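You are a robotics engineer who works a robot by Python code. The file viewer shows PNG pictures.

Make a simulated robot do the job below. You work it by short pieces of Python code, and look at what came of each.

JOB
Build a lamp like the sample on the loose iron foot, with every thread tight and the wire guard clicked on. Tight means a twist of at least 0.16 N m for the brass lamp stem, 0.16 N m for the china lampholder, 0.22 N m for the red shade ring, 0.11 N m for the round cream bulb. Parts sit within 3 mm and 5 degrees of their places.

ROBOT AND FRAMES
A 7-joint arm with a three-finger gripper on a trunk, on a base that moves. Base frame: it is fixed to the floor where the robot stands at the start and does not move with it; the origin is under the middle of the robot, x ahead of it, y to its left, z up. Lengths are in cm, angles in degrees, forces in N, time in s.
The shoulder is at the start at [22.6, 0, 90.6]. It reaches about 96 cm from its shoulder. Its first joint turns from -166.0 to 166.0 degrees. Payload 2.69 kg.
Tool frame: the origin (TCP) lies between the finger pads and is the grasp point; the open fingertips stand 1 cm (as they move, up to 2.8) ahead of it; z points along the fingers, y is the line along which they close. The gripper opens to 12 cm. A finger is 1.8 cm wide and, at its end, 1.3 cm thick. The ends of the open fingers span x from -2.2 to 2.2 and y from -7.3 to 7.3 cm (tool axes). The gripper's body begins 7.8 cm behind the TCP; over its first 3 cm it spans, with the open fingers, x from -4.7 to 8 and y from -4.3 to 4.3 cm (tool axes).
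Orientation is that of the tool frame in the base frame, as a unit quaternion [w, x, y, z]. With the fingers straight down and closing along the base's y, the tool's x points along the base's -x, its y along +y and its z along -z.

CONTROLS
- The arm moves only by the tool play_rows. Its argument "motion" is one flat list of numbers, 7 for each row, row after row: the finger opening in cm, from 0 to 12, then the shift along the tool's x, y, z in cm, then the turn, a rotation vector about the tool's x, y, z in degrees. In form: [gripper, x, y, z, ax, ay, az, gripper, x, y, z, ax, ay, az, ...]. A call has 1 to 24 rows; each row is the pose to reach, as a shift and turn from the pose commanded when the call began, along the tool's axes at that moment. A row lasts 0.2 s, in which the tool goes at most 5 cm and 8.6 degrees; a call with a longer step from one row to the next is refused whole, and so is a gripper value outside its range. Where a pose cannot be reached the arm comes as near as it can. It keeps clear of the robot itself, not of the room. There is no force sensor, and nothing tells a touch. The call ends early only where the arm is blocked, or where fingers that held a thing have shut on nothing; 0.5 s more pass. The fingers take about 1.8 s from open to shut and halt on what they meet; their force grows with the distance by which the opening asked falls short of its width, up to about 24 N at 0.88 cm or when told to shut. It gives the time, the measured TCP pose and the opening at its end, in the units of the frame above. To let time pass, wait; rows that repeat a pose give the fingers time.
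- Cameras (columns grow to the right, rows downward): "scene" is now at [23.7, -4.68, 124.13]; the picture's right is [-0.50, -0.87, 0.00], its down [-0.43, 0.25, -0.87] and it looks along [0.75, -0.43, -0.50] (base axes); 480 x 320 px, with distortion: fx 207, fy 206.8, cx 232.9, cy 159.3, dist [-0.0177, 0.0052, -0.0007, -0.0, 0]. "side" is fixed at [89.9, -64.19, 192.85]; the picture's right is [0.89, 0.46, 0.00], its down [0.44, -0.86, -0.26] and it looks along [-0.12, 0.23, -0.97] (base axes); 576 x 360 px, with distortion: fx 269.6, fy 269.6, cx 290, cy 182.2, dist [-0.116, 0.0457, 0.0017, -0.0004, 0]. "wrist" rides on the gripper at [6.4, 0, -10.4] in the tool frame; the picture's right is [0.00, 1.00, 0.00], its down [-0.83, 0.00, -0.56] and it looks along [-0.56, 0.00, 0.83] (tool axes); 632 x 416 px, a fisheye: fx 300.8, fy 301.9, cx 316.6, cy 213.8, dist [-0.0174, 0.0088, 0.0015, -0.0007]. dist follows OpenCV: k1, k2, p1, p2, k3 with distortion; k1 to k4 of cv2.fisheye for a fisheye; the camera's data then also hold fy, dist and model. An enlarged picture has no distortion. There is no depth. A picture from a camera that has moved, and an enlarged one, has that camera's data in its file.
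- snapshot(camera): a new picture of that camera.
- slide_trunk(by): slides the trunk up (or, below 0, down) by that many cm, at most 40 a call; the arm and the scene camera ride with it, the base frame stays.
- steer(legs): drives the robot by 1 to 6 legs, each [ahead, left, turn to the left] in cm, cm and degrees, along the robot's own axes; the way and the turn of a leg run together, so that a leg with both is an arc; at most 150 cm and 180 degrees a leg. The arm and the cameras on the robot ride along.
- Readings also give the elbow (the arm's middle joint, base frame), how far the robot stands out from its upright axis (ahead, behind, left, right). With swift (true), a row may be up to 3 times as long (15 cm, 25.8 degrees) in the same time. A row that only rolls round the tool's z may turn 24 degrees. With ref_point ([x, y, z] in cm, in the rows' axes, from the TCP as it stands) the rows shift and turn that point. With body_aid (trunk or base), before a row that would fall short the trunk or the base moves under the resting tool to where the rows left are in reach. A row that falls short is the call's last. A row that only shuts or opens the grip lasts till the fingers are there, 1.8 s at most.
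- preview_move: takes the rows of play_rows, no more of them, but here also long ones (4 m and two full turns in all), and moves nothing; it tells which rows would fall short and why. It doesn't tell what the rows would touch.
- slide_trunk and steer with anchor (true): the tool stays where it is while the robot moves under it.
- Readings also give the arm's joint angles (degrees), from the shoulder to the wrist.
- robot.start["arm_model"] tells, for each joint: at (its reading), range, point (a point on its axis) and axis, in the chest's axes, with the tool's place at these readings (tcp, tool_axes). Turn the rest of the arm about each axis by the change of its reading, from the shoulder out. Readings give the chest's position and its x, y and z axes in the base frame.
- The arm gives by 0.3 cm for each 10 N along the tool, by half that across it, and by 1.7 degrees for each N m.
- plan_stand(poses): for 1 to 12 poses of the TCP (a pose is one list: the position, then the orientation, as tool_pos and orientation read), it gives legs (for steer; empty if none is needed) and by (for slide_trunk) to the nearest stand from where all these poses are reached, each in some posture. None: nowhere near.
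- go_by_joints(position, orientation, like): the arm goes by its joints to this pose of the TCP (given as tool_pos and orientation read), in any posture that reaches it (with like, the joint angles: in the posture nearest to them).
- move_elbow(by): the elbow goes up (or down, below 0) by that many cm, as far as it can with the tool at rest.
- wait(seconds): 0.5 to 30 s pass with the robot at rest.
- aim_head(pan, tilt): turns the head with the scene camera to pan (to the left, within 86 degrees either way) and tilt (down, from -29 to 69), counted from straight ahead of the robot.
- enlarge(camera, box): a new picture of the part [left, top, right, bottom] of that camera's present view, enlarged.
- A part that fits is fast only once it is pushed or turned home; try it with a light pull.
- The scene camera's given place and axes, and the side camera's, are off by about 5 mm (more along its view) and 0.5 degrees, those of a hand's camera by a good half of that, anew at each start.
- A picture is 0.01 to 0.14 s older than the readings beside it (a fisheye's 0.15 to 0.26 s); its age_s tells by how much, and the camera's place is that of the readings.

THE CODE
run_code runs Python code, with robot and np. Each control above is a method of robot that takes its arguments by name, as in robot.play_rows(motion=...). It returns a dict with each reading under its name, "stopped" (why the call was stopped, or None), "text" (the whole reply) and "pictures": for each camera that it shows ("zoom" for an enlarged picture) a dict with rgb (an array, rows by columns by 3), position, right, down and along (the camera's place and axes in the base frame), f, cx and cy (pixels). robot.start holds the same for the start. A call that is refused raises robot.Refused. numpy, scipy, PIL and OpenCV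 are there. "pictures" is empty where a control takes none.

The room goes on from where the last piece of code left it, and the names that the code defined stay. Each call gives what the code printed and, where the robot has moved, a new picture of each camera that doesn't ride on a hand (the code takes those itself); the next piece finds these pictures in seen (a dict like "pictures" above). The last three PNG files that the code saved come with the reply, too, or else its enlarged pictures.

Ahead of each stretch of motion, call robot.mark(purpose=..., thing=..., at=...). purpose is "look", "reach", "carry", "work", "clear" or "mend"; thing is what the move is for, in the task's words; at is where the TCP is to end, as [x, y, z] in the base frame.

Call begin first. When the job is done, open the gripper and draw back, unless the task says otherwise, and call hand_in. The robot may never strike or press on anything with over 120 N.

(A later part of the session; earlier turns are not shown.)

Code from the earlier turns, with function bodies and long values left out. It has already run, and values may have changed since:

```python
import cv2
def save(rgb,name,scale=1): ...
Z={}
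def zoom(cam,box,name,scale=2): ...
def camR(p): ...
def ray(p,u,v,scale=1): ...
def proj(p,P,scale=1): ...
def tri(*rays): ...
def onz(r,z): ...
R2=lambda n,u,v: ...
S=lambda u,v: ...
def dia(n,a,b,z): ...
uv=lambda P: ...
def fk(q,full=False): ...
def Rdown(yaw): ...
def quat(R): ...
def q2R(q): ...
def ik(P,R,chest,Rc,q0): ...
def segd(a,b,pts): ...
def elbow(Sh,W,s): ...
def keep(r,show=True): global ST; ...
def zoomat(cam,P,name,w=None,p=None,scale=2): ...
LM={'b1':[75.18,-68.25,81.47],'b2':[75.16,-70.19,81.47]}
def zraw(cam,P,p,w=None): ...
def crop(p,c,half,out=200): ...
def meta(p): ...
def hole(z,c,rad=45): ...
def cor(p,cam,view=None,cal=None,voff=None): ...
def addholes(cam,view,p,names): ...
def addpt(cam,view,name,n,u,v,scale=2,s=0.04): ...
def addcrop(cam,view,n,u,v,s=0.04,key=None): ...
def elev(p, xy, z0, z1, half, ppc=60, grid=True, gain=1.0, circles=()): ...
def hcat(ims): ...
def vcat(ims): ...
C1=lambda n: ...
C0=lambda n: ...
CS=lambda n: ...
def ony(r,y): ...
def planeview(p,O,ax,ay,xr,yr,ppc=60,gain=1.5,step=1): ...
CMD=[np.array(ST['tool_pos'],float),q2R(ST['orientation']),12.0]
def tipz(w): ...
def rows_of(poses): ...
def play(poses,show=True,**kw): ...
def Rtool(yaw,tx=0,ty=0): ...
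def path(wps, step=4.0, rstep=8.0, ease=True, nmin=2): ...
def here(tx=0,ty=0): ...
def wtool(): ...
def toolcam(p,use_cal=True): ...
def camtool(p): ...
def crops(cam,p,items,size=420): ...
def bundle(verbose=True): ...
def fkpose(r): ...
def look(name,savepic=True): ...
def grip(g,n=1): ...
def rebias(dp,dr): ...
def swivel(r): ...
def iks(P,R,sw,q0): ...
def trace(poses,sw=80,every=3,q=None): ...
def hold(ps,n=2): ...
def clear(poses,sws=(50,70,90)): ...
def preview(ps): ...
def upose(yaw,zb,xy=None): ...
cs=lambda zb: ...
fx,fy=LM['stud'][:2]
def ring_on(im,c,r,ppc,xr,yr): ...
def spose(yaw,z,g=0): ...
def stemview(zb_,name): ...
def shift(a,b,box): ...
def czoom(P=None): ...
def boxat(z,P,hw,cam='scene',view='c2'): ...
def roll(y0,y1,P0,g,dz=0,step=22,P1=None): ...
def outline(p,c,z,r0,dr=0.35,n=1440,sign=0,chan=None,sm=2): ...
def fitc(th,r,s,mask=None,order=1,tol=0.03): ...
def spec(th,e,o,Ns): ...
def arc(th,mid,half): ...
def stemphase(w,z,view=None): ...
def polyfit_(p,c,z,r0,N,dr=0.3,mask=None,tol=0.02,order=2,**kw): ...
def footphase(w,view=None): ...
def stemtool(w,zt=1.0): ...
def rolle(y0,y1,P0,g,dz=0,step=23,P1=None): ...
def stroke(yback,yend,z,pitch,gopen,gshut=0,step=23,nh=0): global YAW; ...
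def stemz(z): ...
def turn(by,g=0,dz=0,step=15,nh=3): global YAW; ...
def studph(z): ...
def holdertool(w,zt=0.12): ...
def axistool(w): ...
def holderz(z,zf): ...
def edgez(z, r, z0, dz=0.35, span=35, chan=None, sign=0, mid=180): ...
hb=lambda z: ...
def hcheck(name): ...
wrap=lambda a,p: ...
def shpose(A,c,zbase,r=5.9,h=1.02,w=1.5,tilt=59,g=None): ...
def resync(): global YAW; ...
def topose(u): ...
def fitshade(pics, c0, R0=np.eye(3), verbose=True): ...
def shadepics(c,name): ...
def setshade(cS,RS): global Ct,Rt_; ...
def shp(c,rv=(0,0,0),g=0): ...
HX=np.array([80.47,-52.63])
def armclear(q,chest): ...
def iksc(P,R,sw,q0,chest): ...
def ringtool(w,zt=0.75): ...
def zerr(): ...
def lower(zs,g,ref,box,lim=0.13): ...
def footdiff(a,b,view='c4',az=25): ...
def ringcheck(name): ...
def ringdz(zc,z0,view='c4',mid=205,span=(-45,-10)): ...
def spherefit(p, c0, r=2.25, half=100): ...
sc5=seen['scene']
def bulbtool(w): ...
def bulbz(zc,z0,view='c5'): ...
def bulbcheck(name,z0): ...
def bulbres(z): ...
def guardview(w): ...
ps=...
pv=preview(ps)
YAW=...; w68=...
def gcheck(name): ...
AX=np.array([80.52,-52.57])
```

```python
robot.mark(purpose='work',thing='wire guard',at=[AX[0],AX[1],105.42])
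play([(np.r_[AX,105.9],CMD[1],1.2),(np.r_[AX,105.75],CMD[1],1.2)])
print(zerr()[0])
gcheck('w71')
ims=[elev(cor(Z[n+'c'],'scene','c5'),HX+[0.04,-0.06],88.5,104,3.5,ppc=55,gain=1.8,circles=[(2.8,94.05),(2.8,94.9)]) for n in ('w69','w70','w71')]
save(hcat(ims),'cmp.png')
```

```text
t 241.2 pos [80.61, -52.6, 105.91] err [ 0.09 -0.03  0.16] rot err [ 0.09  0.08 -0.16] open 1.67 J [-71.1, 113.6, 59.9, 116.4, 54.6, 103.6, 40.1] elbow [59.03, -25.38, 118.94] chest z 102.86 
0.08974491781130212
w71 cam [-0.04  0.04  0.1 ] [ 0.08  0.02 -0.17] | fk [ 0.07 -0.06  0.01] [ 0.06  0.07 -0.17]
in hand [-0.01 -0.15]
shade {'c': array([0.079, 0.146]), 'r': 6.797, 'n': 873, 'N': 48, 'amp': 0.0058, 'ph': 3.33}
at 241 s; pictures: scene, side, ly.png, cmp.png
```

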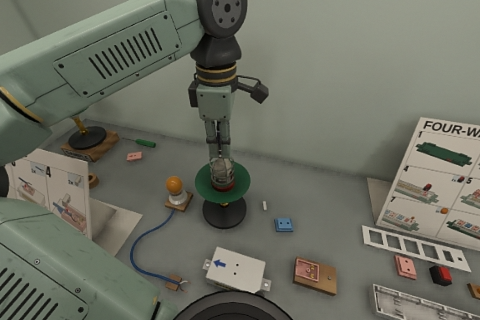

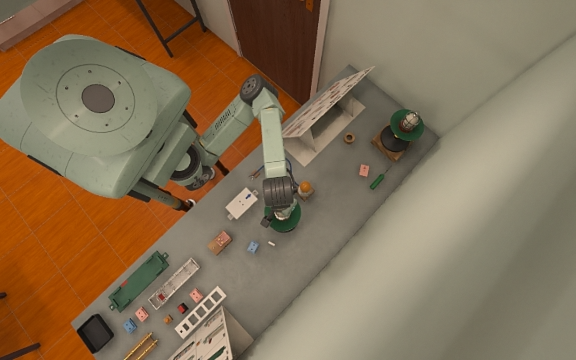

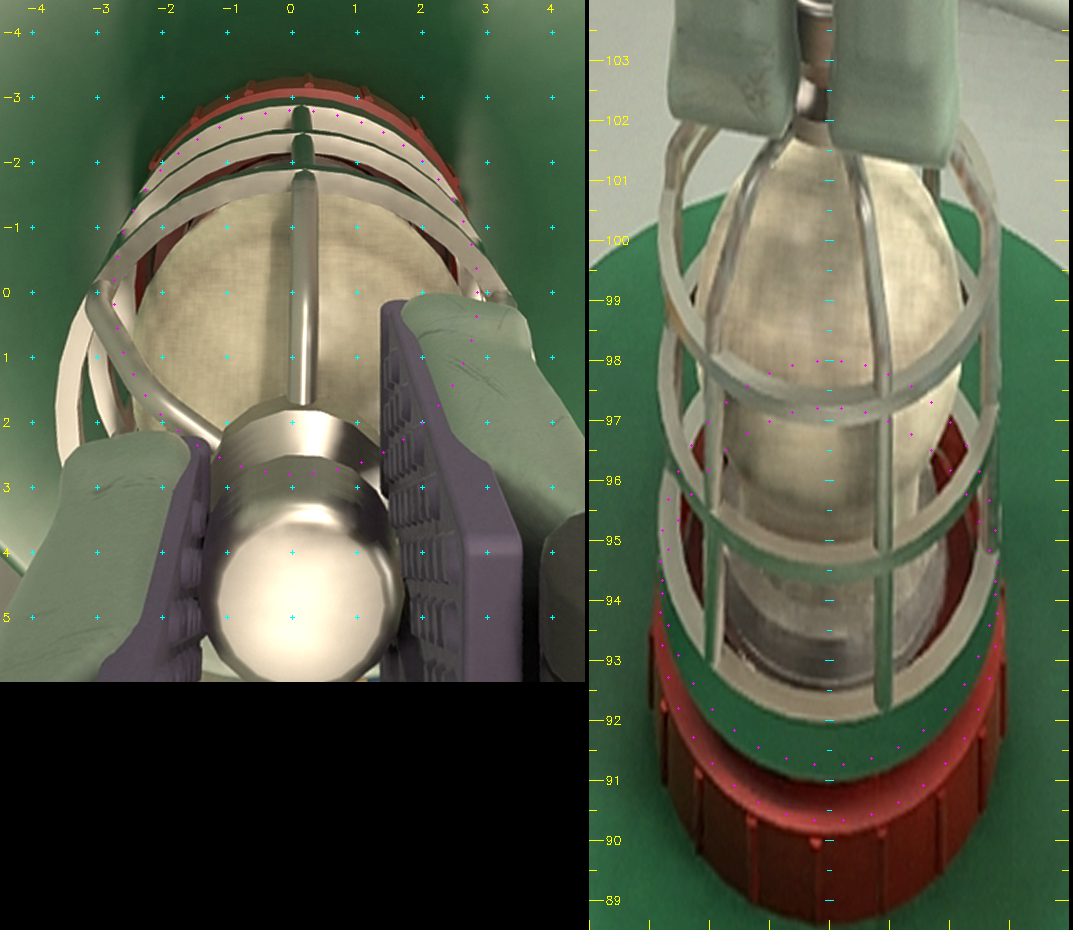

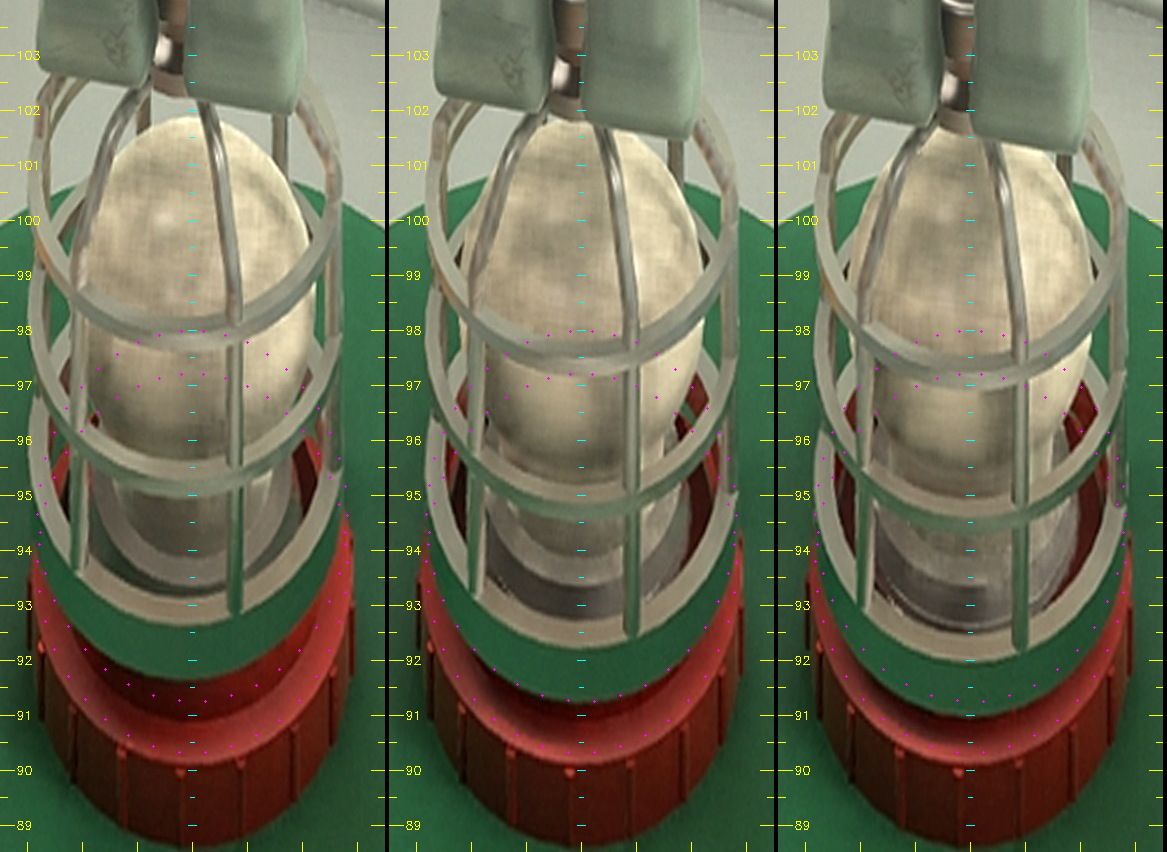

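```python
robot.mark(purpose='work',thing='wire guard',at=[AX[0],AX[1],105.1])
play([(np.r_[AX,105.7],CMD[1],0),(np.r_[AX,105.55],CMD[1],0),(np.r_[AX,105.4],CMD[1],0),(np.r_[AX,105.25],CMD[1],0),(np.r_[AX,105.1],CMD[1],0)])
print(zerr()[0])
gcheck('w72')
ims=[elev(cor(Z[n+'c'],'scene','c5'),HX+[0.04,-0.06],88.5,104,3.5,ppc=55,gain=1.8,circles=[(2.8,94.05),(2.8,94.9)]) for n in ('w71','w72')]
save(hcat(ims),'cmp.png')
```

```text
t 242.6 pos [80.46, -52.62, 105.43] err [-0.06 -0.05  0.33] rot err [ 0.09  0.08 -0.16] open 1.67 J [-71.2, 113.3, 60.2, 116.9, 54.9, 103.3, 39.9] elbow [59.14, -25.07, 118.74] chest z 102.87 
0.3058613752220225
w72 cam [ 0.08 -0.07  0.31] [ 0.12  0.08 -0.15] | fk [ 0.02 -0.03  0.28] [ 0.07  0.09 -0.08]
in hand [-0.02 -0.06]
shade {'c': array([0.135, 0.116]), 'r': 6.735, 'n': 872, 'N': 48, 'amp': 0.0056, 'ph': 3.38}
at 243 s; pictures: scene, side, ly.png, cmp.png
```

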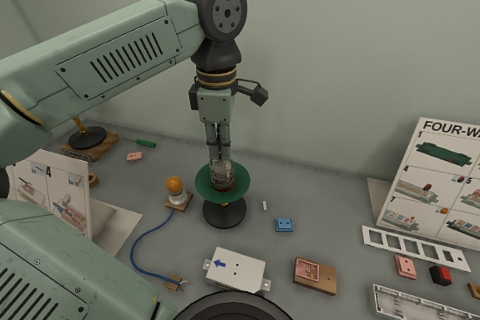

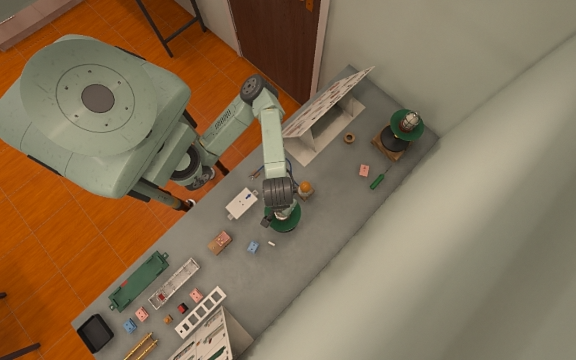

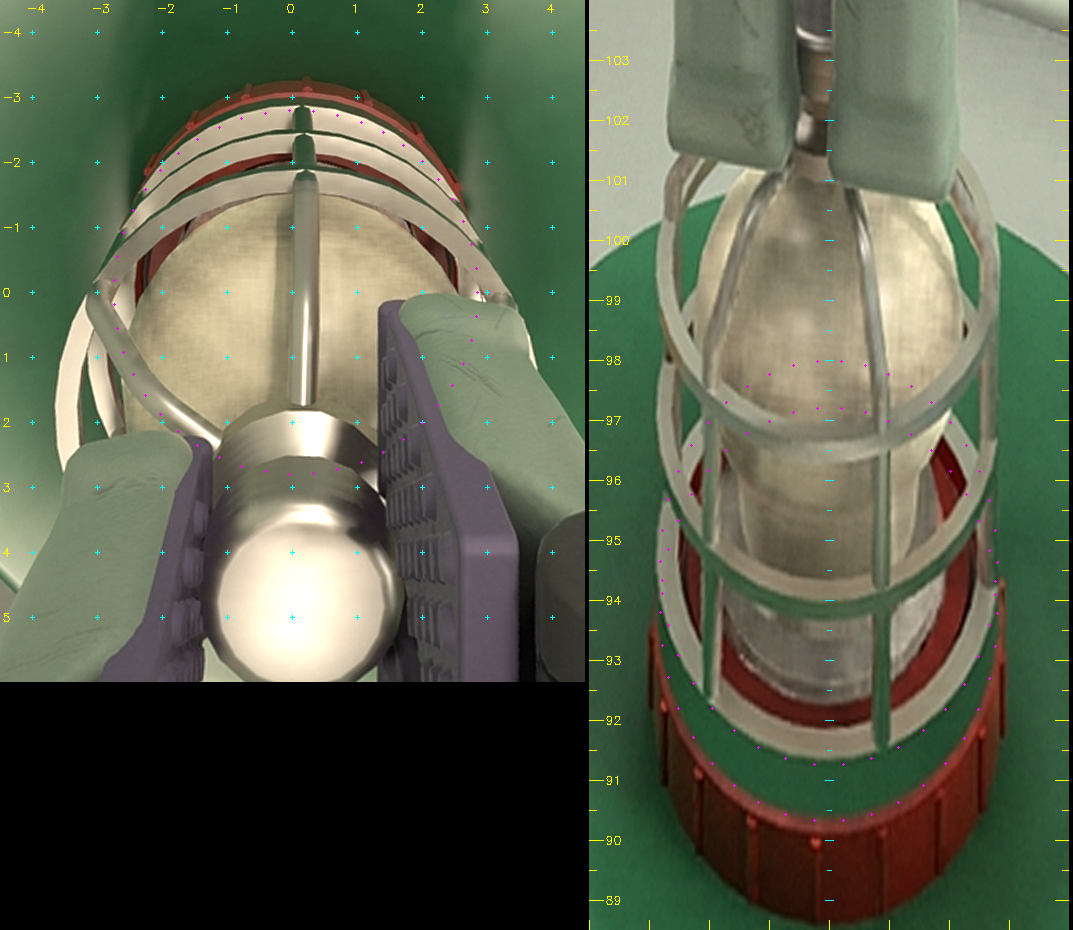

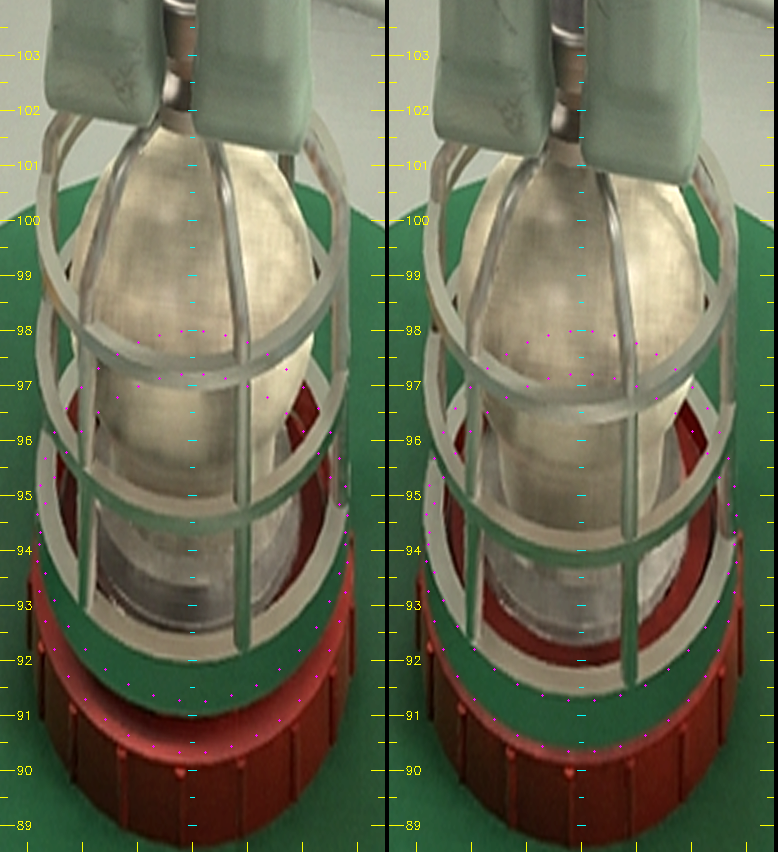

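```python
robot.mark(purpose='work',thing='wire guard',at=[AX[0],AX[1],104.6])
play([(np.r_[AX,104.9],CMD[1],0),(np.r_[AX,104.72],CMD[1],0),(np.r_[AX,104.6],CMD[1],0)])
print(zerr()[0])
gcheck('w73')
ims=[elev(cor(Z[n+'c'],'scene','c5'),HX+[0.04,-0.06],88.5,104,3.5,ppc=55,gain=1.8,circles=[(2.8,94.05),(2.8,94.9)]) for n in ('w72','w73')]
save(hcat(ims),'cmp.png')
```

```text
t 243.5 pos [80.39, -52.63, 105.42] err [-0.13 -0.06  0.82] rot err [ 0.08 -0.09 -0.16] open 1.67 J [-71.3, 113.2, 60.1, 117.2, 55.1, 103.1, 39.8] elbow [58.92, -25.19, 118.61] chest z 102.95 
0.8251496534806364
w73 cam [-0.09 -0.09  0.83] [ 0.1  -0.23 -0.12] | fk [-0.   -0.09  0.83] [ 0.06 -0.24 -0.11]
in hand [-0.04 -0.  ]
shade {'c': array([0.238, 0.099]), 'r': 6.602, 'n': 875, 'N': 48, 'amp': 0.0053, 'ph': 3.45}
at 244 s; pictures: scene, side, ly.png, cmp.png
```

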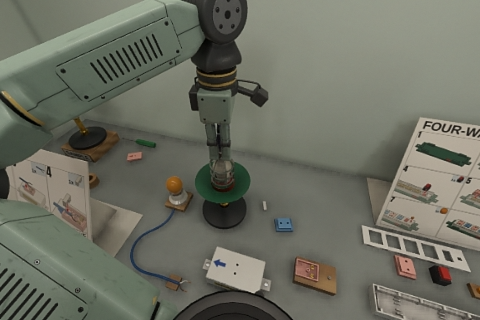

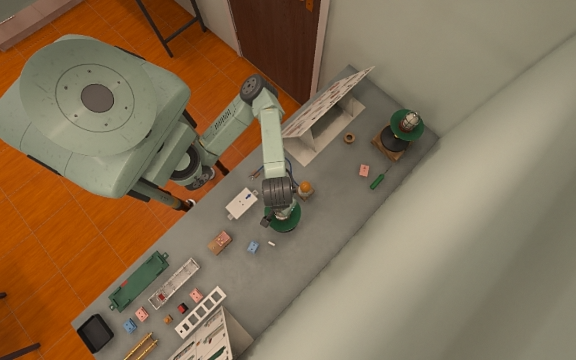

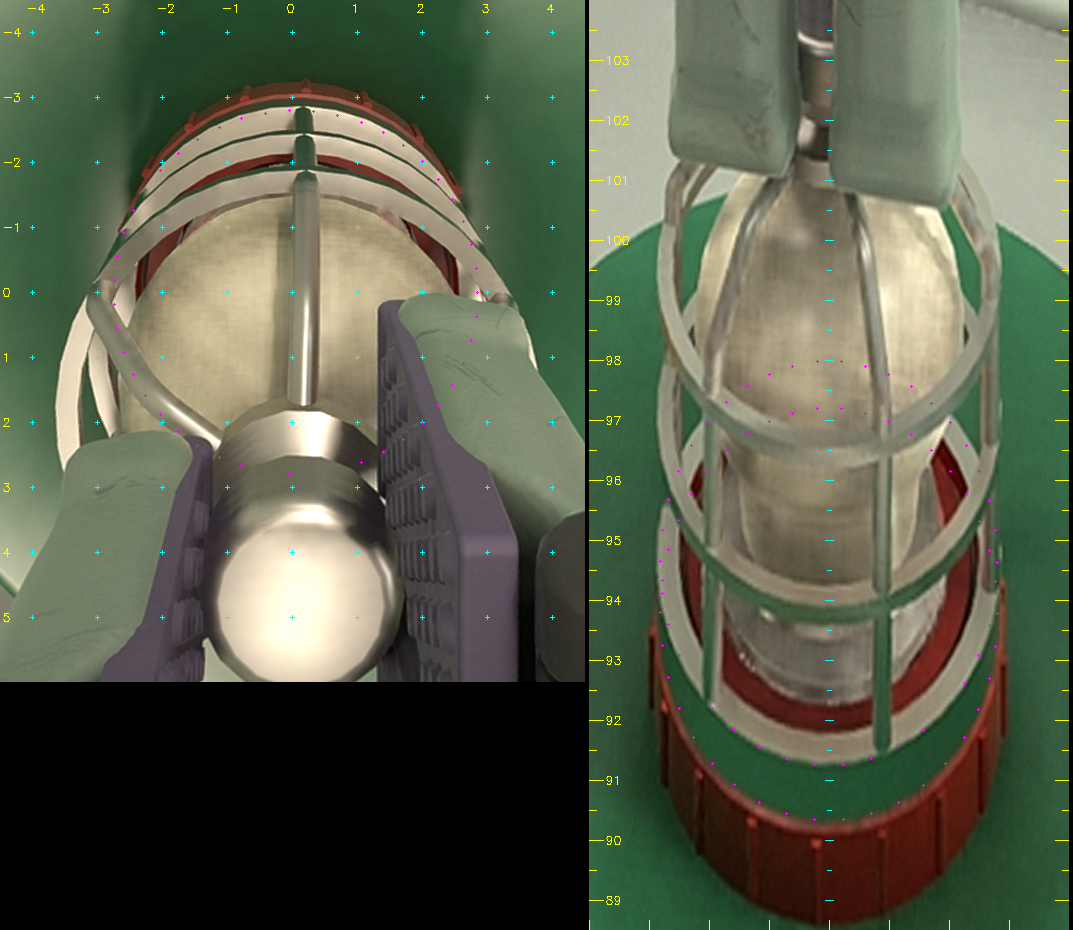

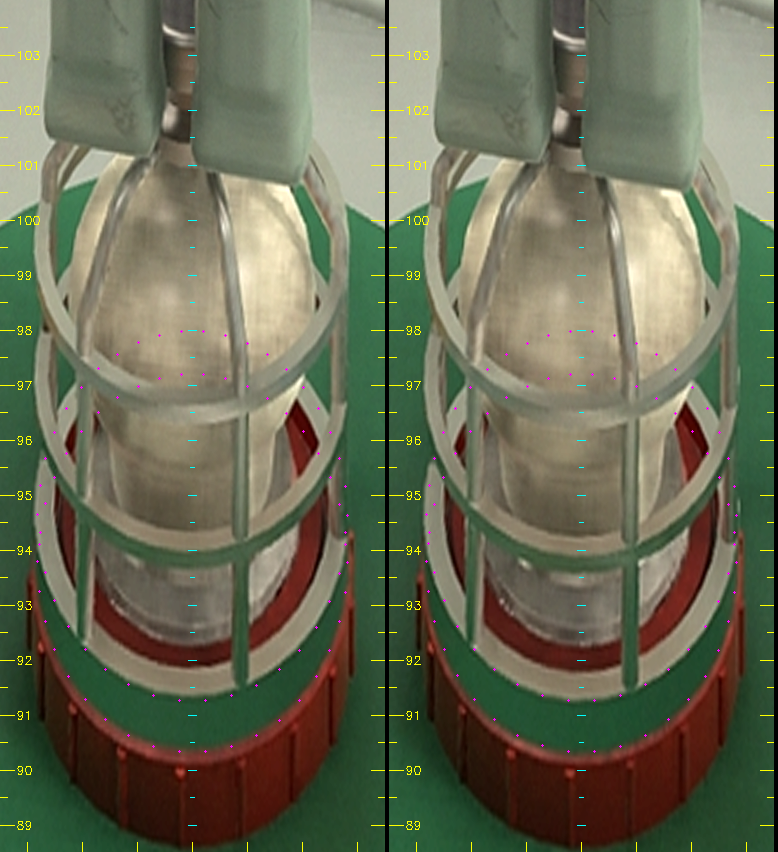

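```python
robot.mark(purpose='work',thing='wire guard',at=[AX[0],AX[1],105.64])
play([(np.r_[AX,104.95],CMD[1],0),(np.r_[AX,105.3],CMD[1],0),(np.r_[AX,105.52],CMD[1],0),(np.r_[AX,105.64],CMD[1],0)])
print(zerr()[0])
gcheck('w74')
ims=[elev(cor(Z[n+'c'],'scene','c5'),HX+[0.04,-0.06],88.5,104,3.5,ppc=55,gain=1.8,circles=[(2.8,94.05),(2.8,94.9)]) for n in ('w71','w73','w74')]
save(hcat(ims),'cmp.png')
```

```text
t 244.5 pos [80.51, -52.44, 105.38] err [-0.01  0.13 -0.26] rot err [ 0.    0.   -0.08] open 1.67 J [-71.2, 113.2, 60.0, 117.0, 54.9, 103.3, 39.8] elbow [59.01, -25.48, 118.42] chest z 102.96 
-0.19408842782424074
w74 cam [-0.07  0.09 -0.17] [ 0.08  0.04 -0.17] | fk [ 0.01  0.05 -0.16] [-0.02 -0.   -0.14]
in hand [-0.02  0.15]
shade {'c': array([-0.085,  0.117]), 'r': 6.944, 'n': 867, 'N': 48, 'amp': 0.0061, 'ph': 3.4}
at 245 s; pictures: scene, side, ly.png, cmp.png
```

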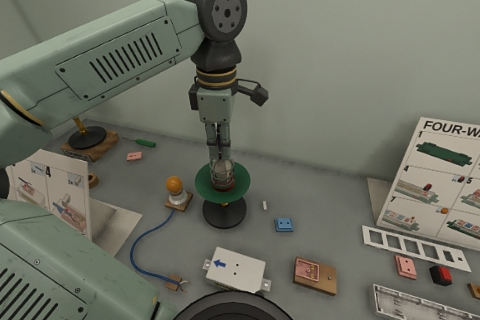

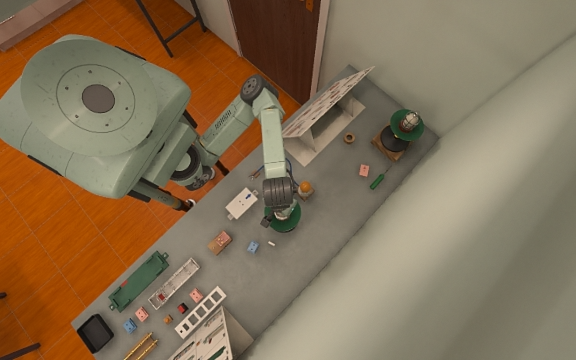

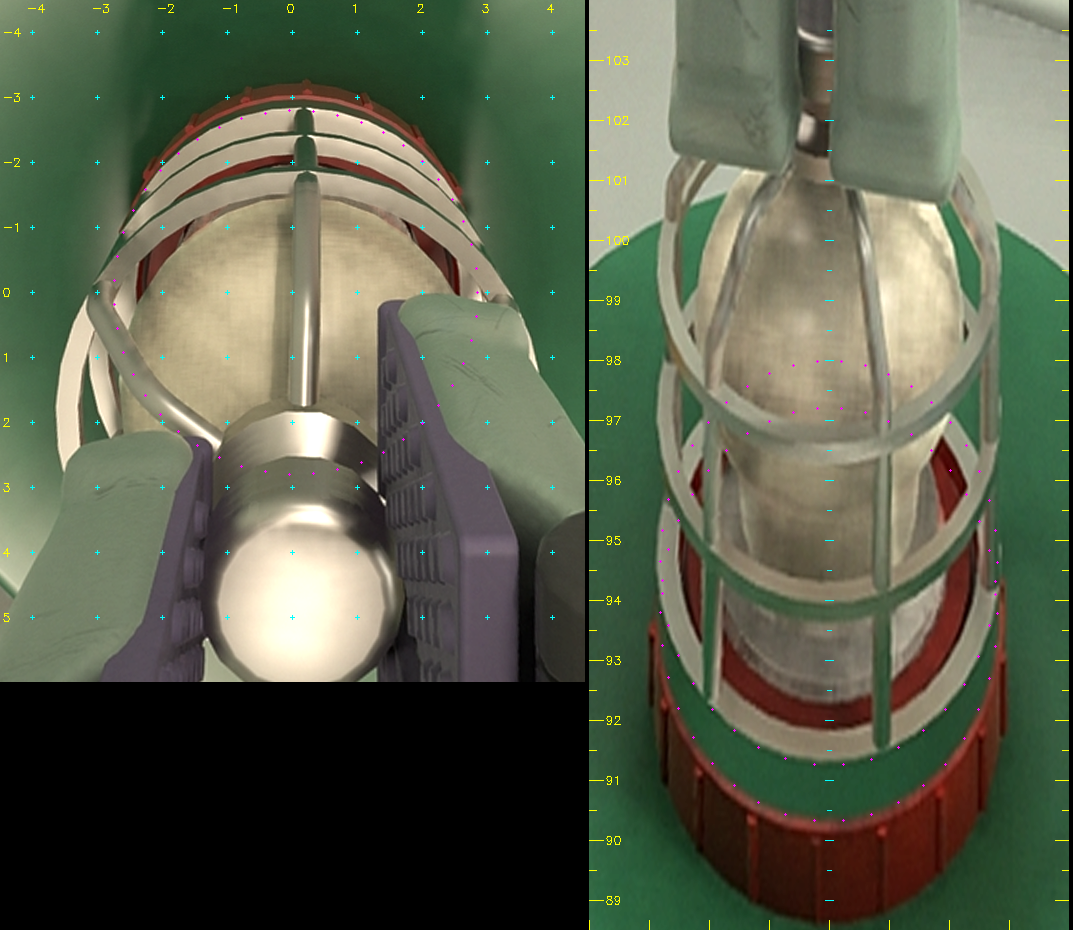

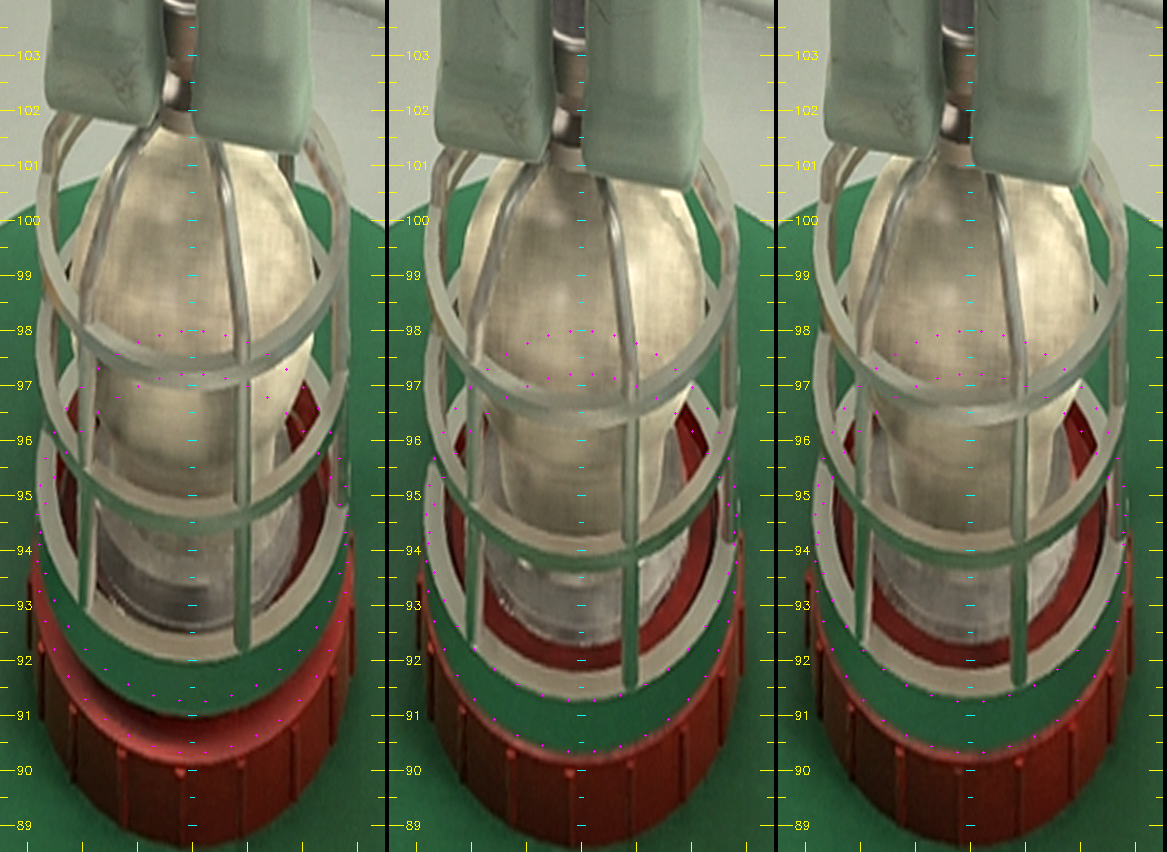

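```python
ps=path([[AX[0],AX[1],105.42,YAW,0,0,5],[AX[0],AX[1],110.5,YAW,0,0,8],[AX[0]-2,AX[1]-2,116,YAW,0,0,11],[AX[0]-5,AX[1]-7,119,YAW-4,0,0,12]],step=3.5)
print(len(ps)); preview(ps)
```

```text
7
at 245 s; pictures: scene, side
```

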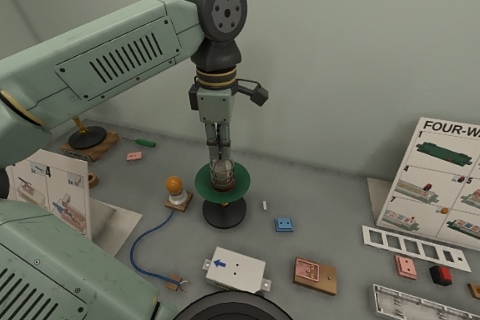

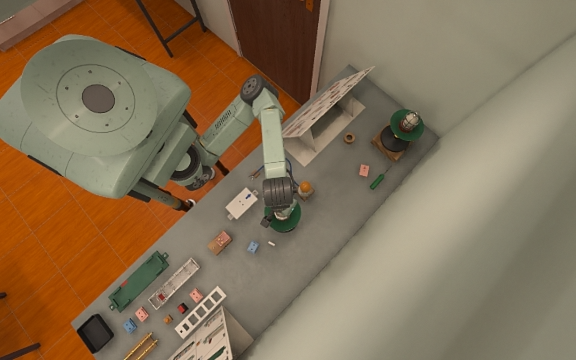

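```python
print(preview(ps))
ps2=path([[AX[0],AX[1],105.42,YAW,0,0,5],[AX[0],AX[1],110.5,YAW,0,0,8],[AX[0],AX[1],119,YAW,0,0,12]],step=3.5)
print(preview(ps2))
```

```text
every row is in reach
would fall short: row 6, 7 (row 6: the arm would meet the robot's body; short by 0.9 cm and 0.0 degrees; no clear posture reaches the last pose from here; it does with the base 7.1 cm ahead and 7.1 to the left; it does with the tool turned by [-2.0, -15.0, 0.0] degrees about the base axes; with body_aid the robot looks for a place from which the rows are in reach)
at 245 s; pictures: scene, side
```

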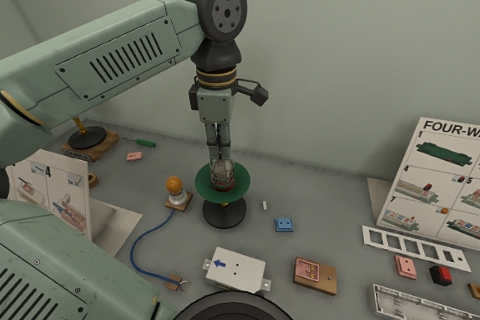

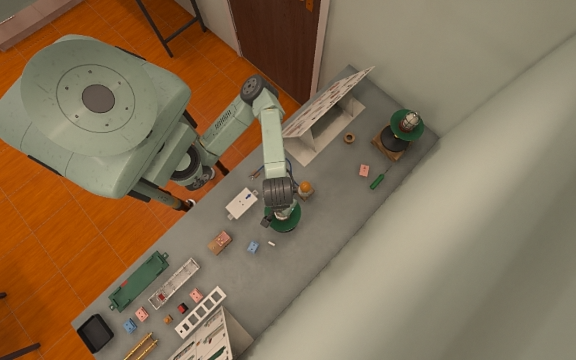

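```python
end=[AX[0]-5,AX[1]-6,117.0]
ps=path([[AX[0],AX[1],105.44,YAW,0,0,4.5],[AX[0],AX[1],110,YAW,0,0,8],[AX[0]-2,AX[1]-2,114.5,YAW,0,0,11],end+[YAW,0,0,12]],step=3.2)
t=preview(ps); print(t)
assert 'every row' in t
robot.mark(purpose='clear',thing='wire guard',at=end)
play([(np.r_[AX,105.44],CMD[1],0),(np.r_[AX,105.44],CMD[1],4.0)]+ps)
w=look('w75')
zc=zraw('scene',[fx,fy,97],sc5); Z['w75c']=zc
zc2=zraw('scene',[fx,fy,86],sc5); Z['w75d']=zc2
save(hcat([elev(cor(zc,'scene','c5'),HX+[0.04,-0.06],85,106,8,ppc=40,gain=1.6,circles=[(2.8,94.05),(6.9,94.1),(0.9,104.0)]),elev(cor(zc2,'scene','c5'),HX+[0.04,-0.06],74,95,8,ppc=40,gain=1.6)]),'fin.png')
print(LM['sample'])
```

```text
every row is in reach
t 247.2 pos [75.4, -58.54, 117.1] err [-0.12  0.03  0.1 ] rot err [-0.25 -0.07 -0.  ] open 11.89 J [-65.4, 123.1, 47.2, 107.8, 41.6, 111.8, 30.3] elbow [59.79, -30.09, 124.53] chest z 102.92 
w75 cam [ 0.01 -0.09 -0.01] [-0.09 -0.2  -0.02] | fk [-0.04 -0.04  0.  ] [-0.18 -0.16  0.02]
[108.698  -0.189 107.993]
at 247 s; pictures: scene, side, w75.png, fin.png
```

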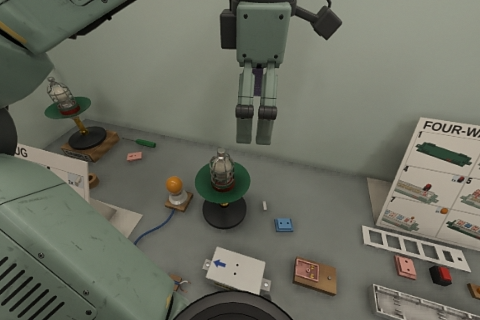

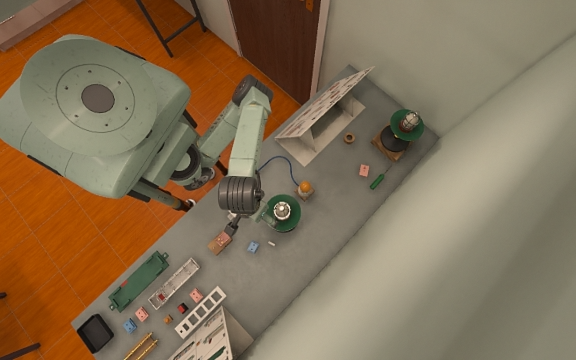

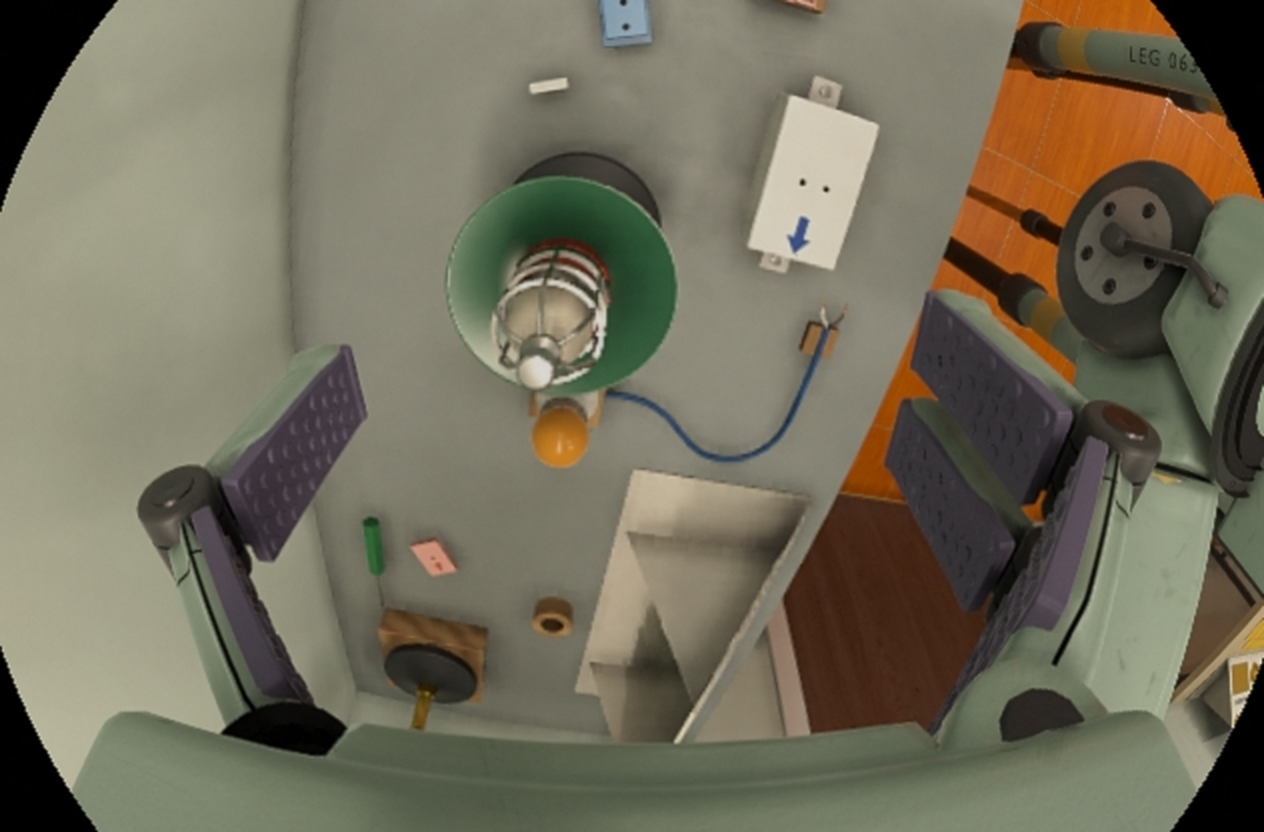

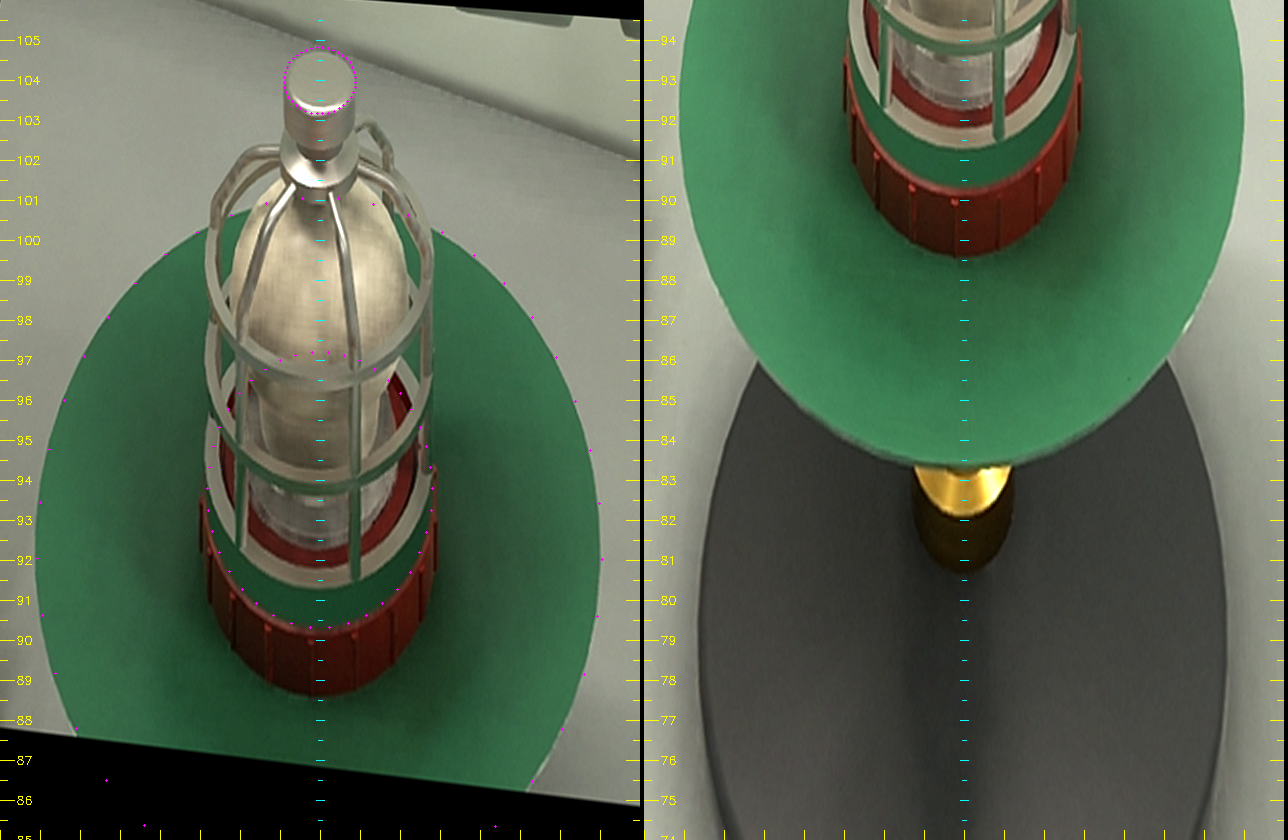

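```python
s0=robot.start['pictures']['side']['rgb']; s1=robot.snapshot(camera='side')['pictures']['side']['rgb']
cr=lambda a: cv2.resize(np.ascontiguousarray(a[50:360,60:450]),None,fx=2,fy=2,interpolation=cv2.INTER_CUBIC)
save(hcat([cr(s0),cr(s1)]),'sidecmp.png')
a=robot.enlarge(camera='scene',box=[20,65,140,175])['pictures']['zoom']['rgb']
b=robot.enlarge(camera='scene',box=[170,138,280,238])['pictures']['zoom']['rgb']
g=lambda x: np.clip(x.astype(float)*1.5,0,255).astype(np.uint8)
save(hcat([g(a),g(b)]),'vs.png',2)
```

```text
at 247 s; pictures: sidecmp.png, vs.png
```

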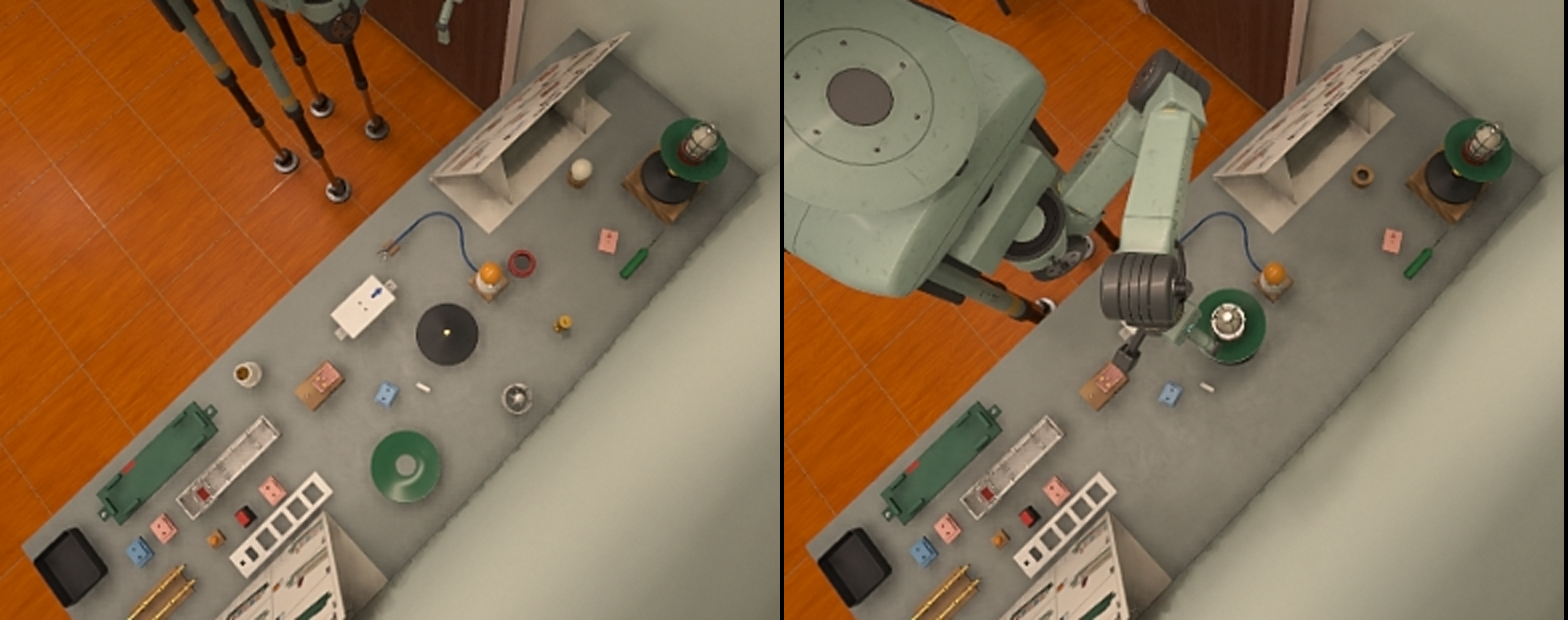

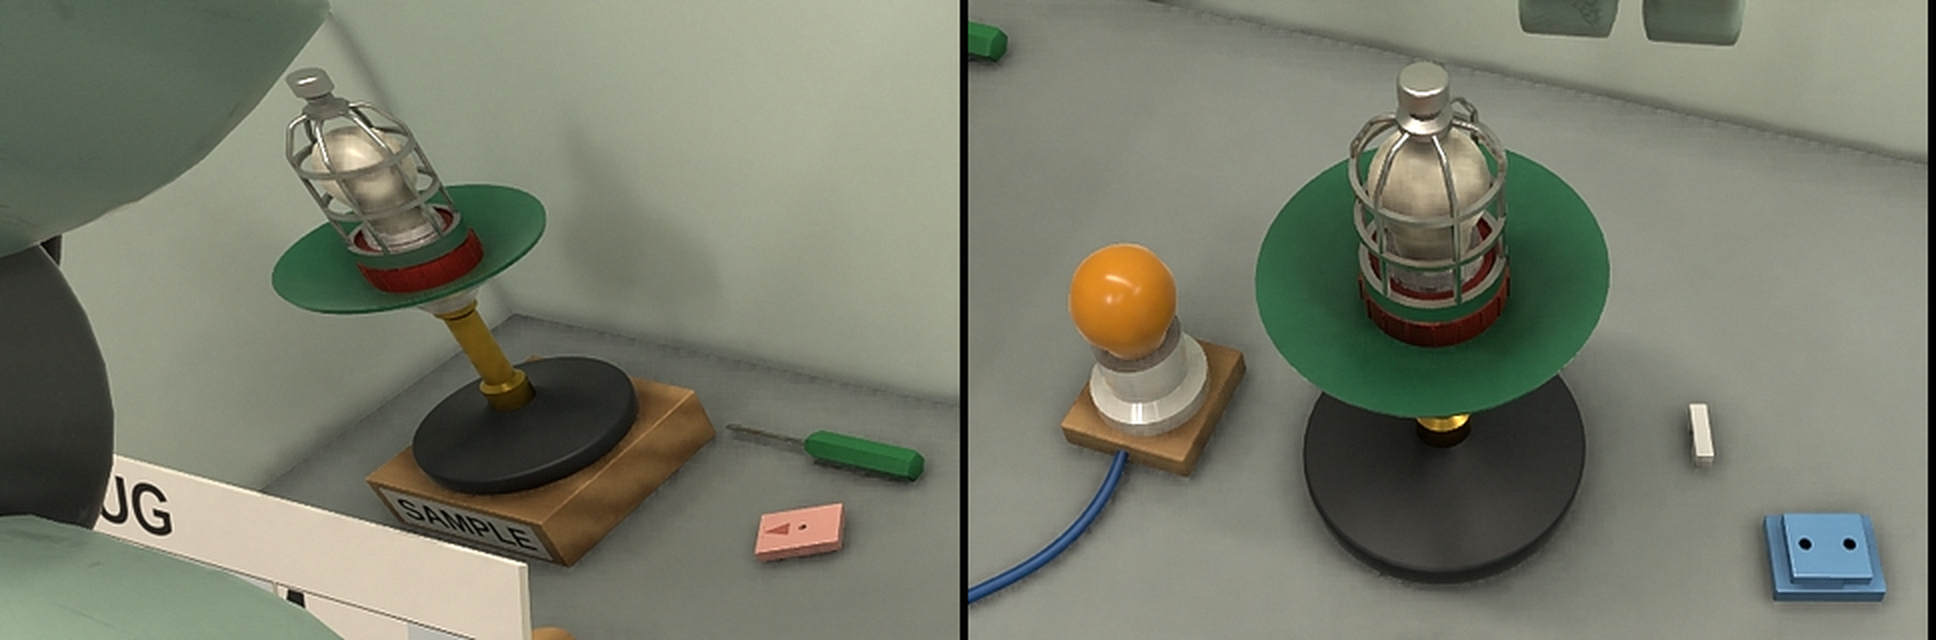

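Request:
hand_in()

```text
Handed in.
```

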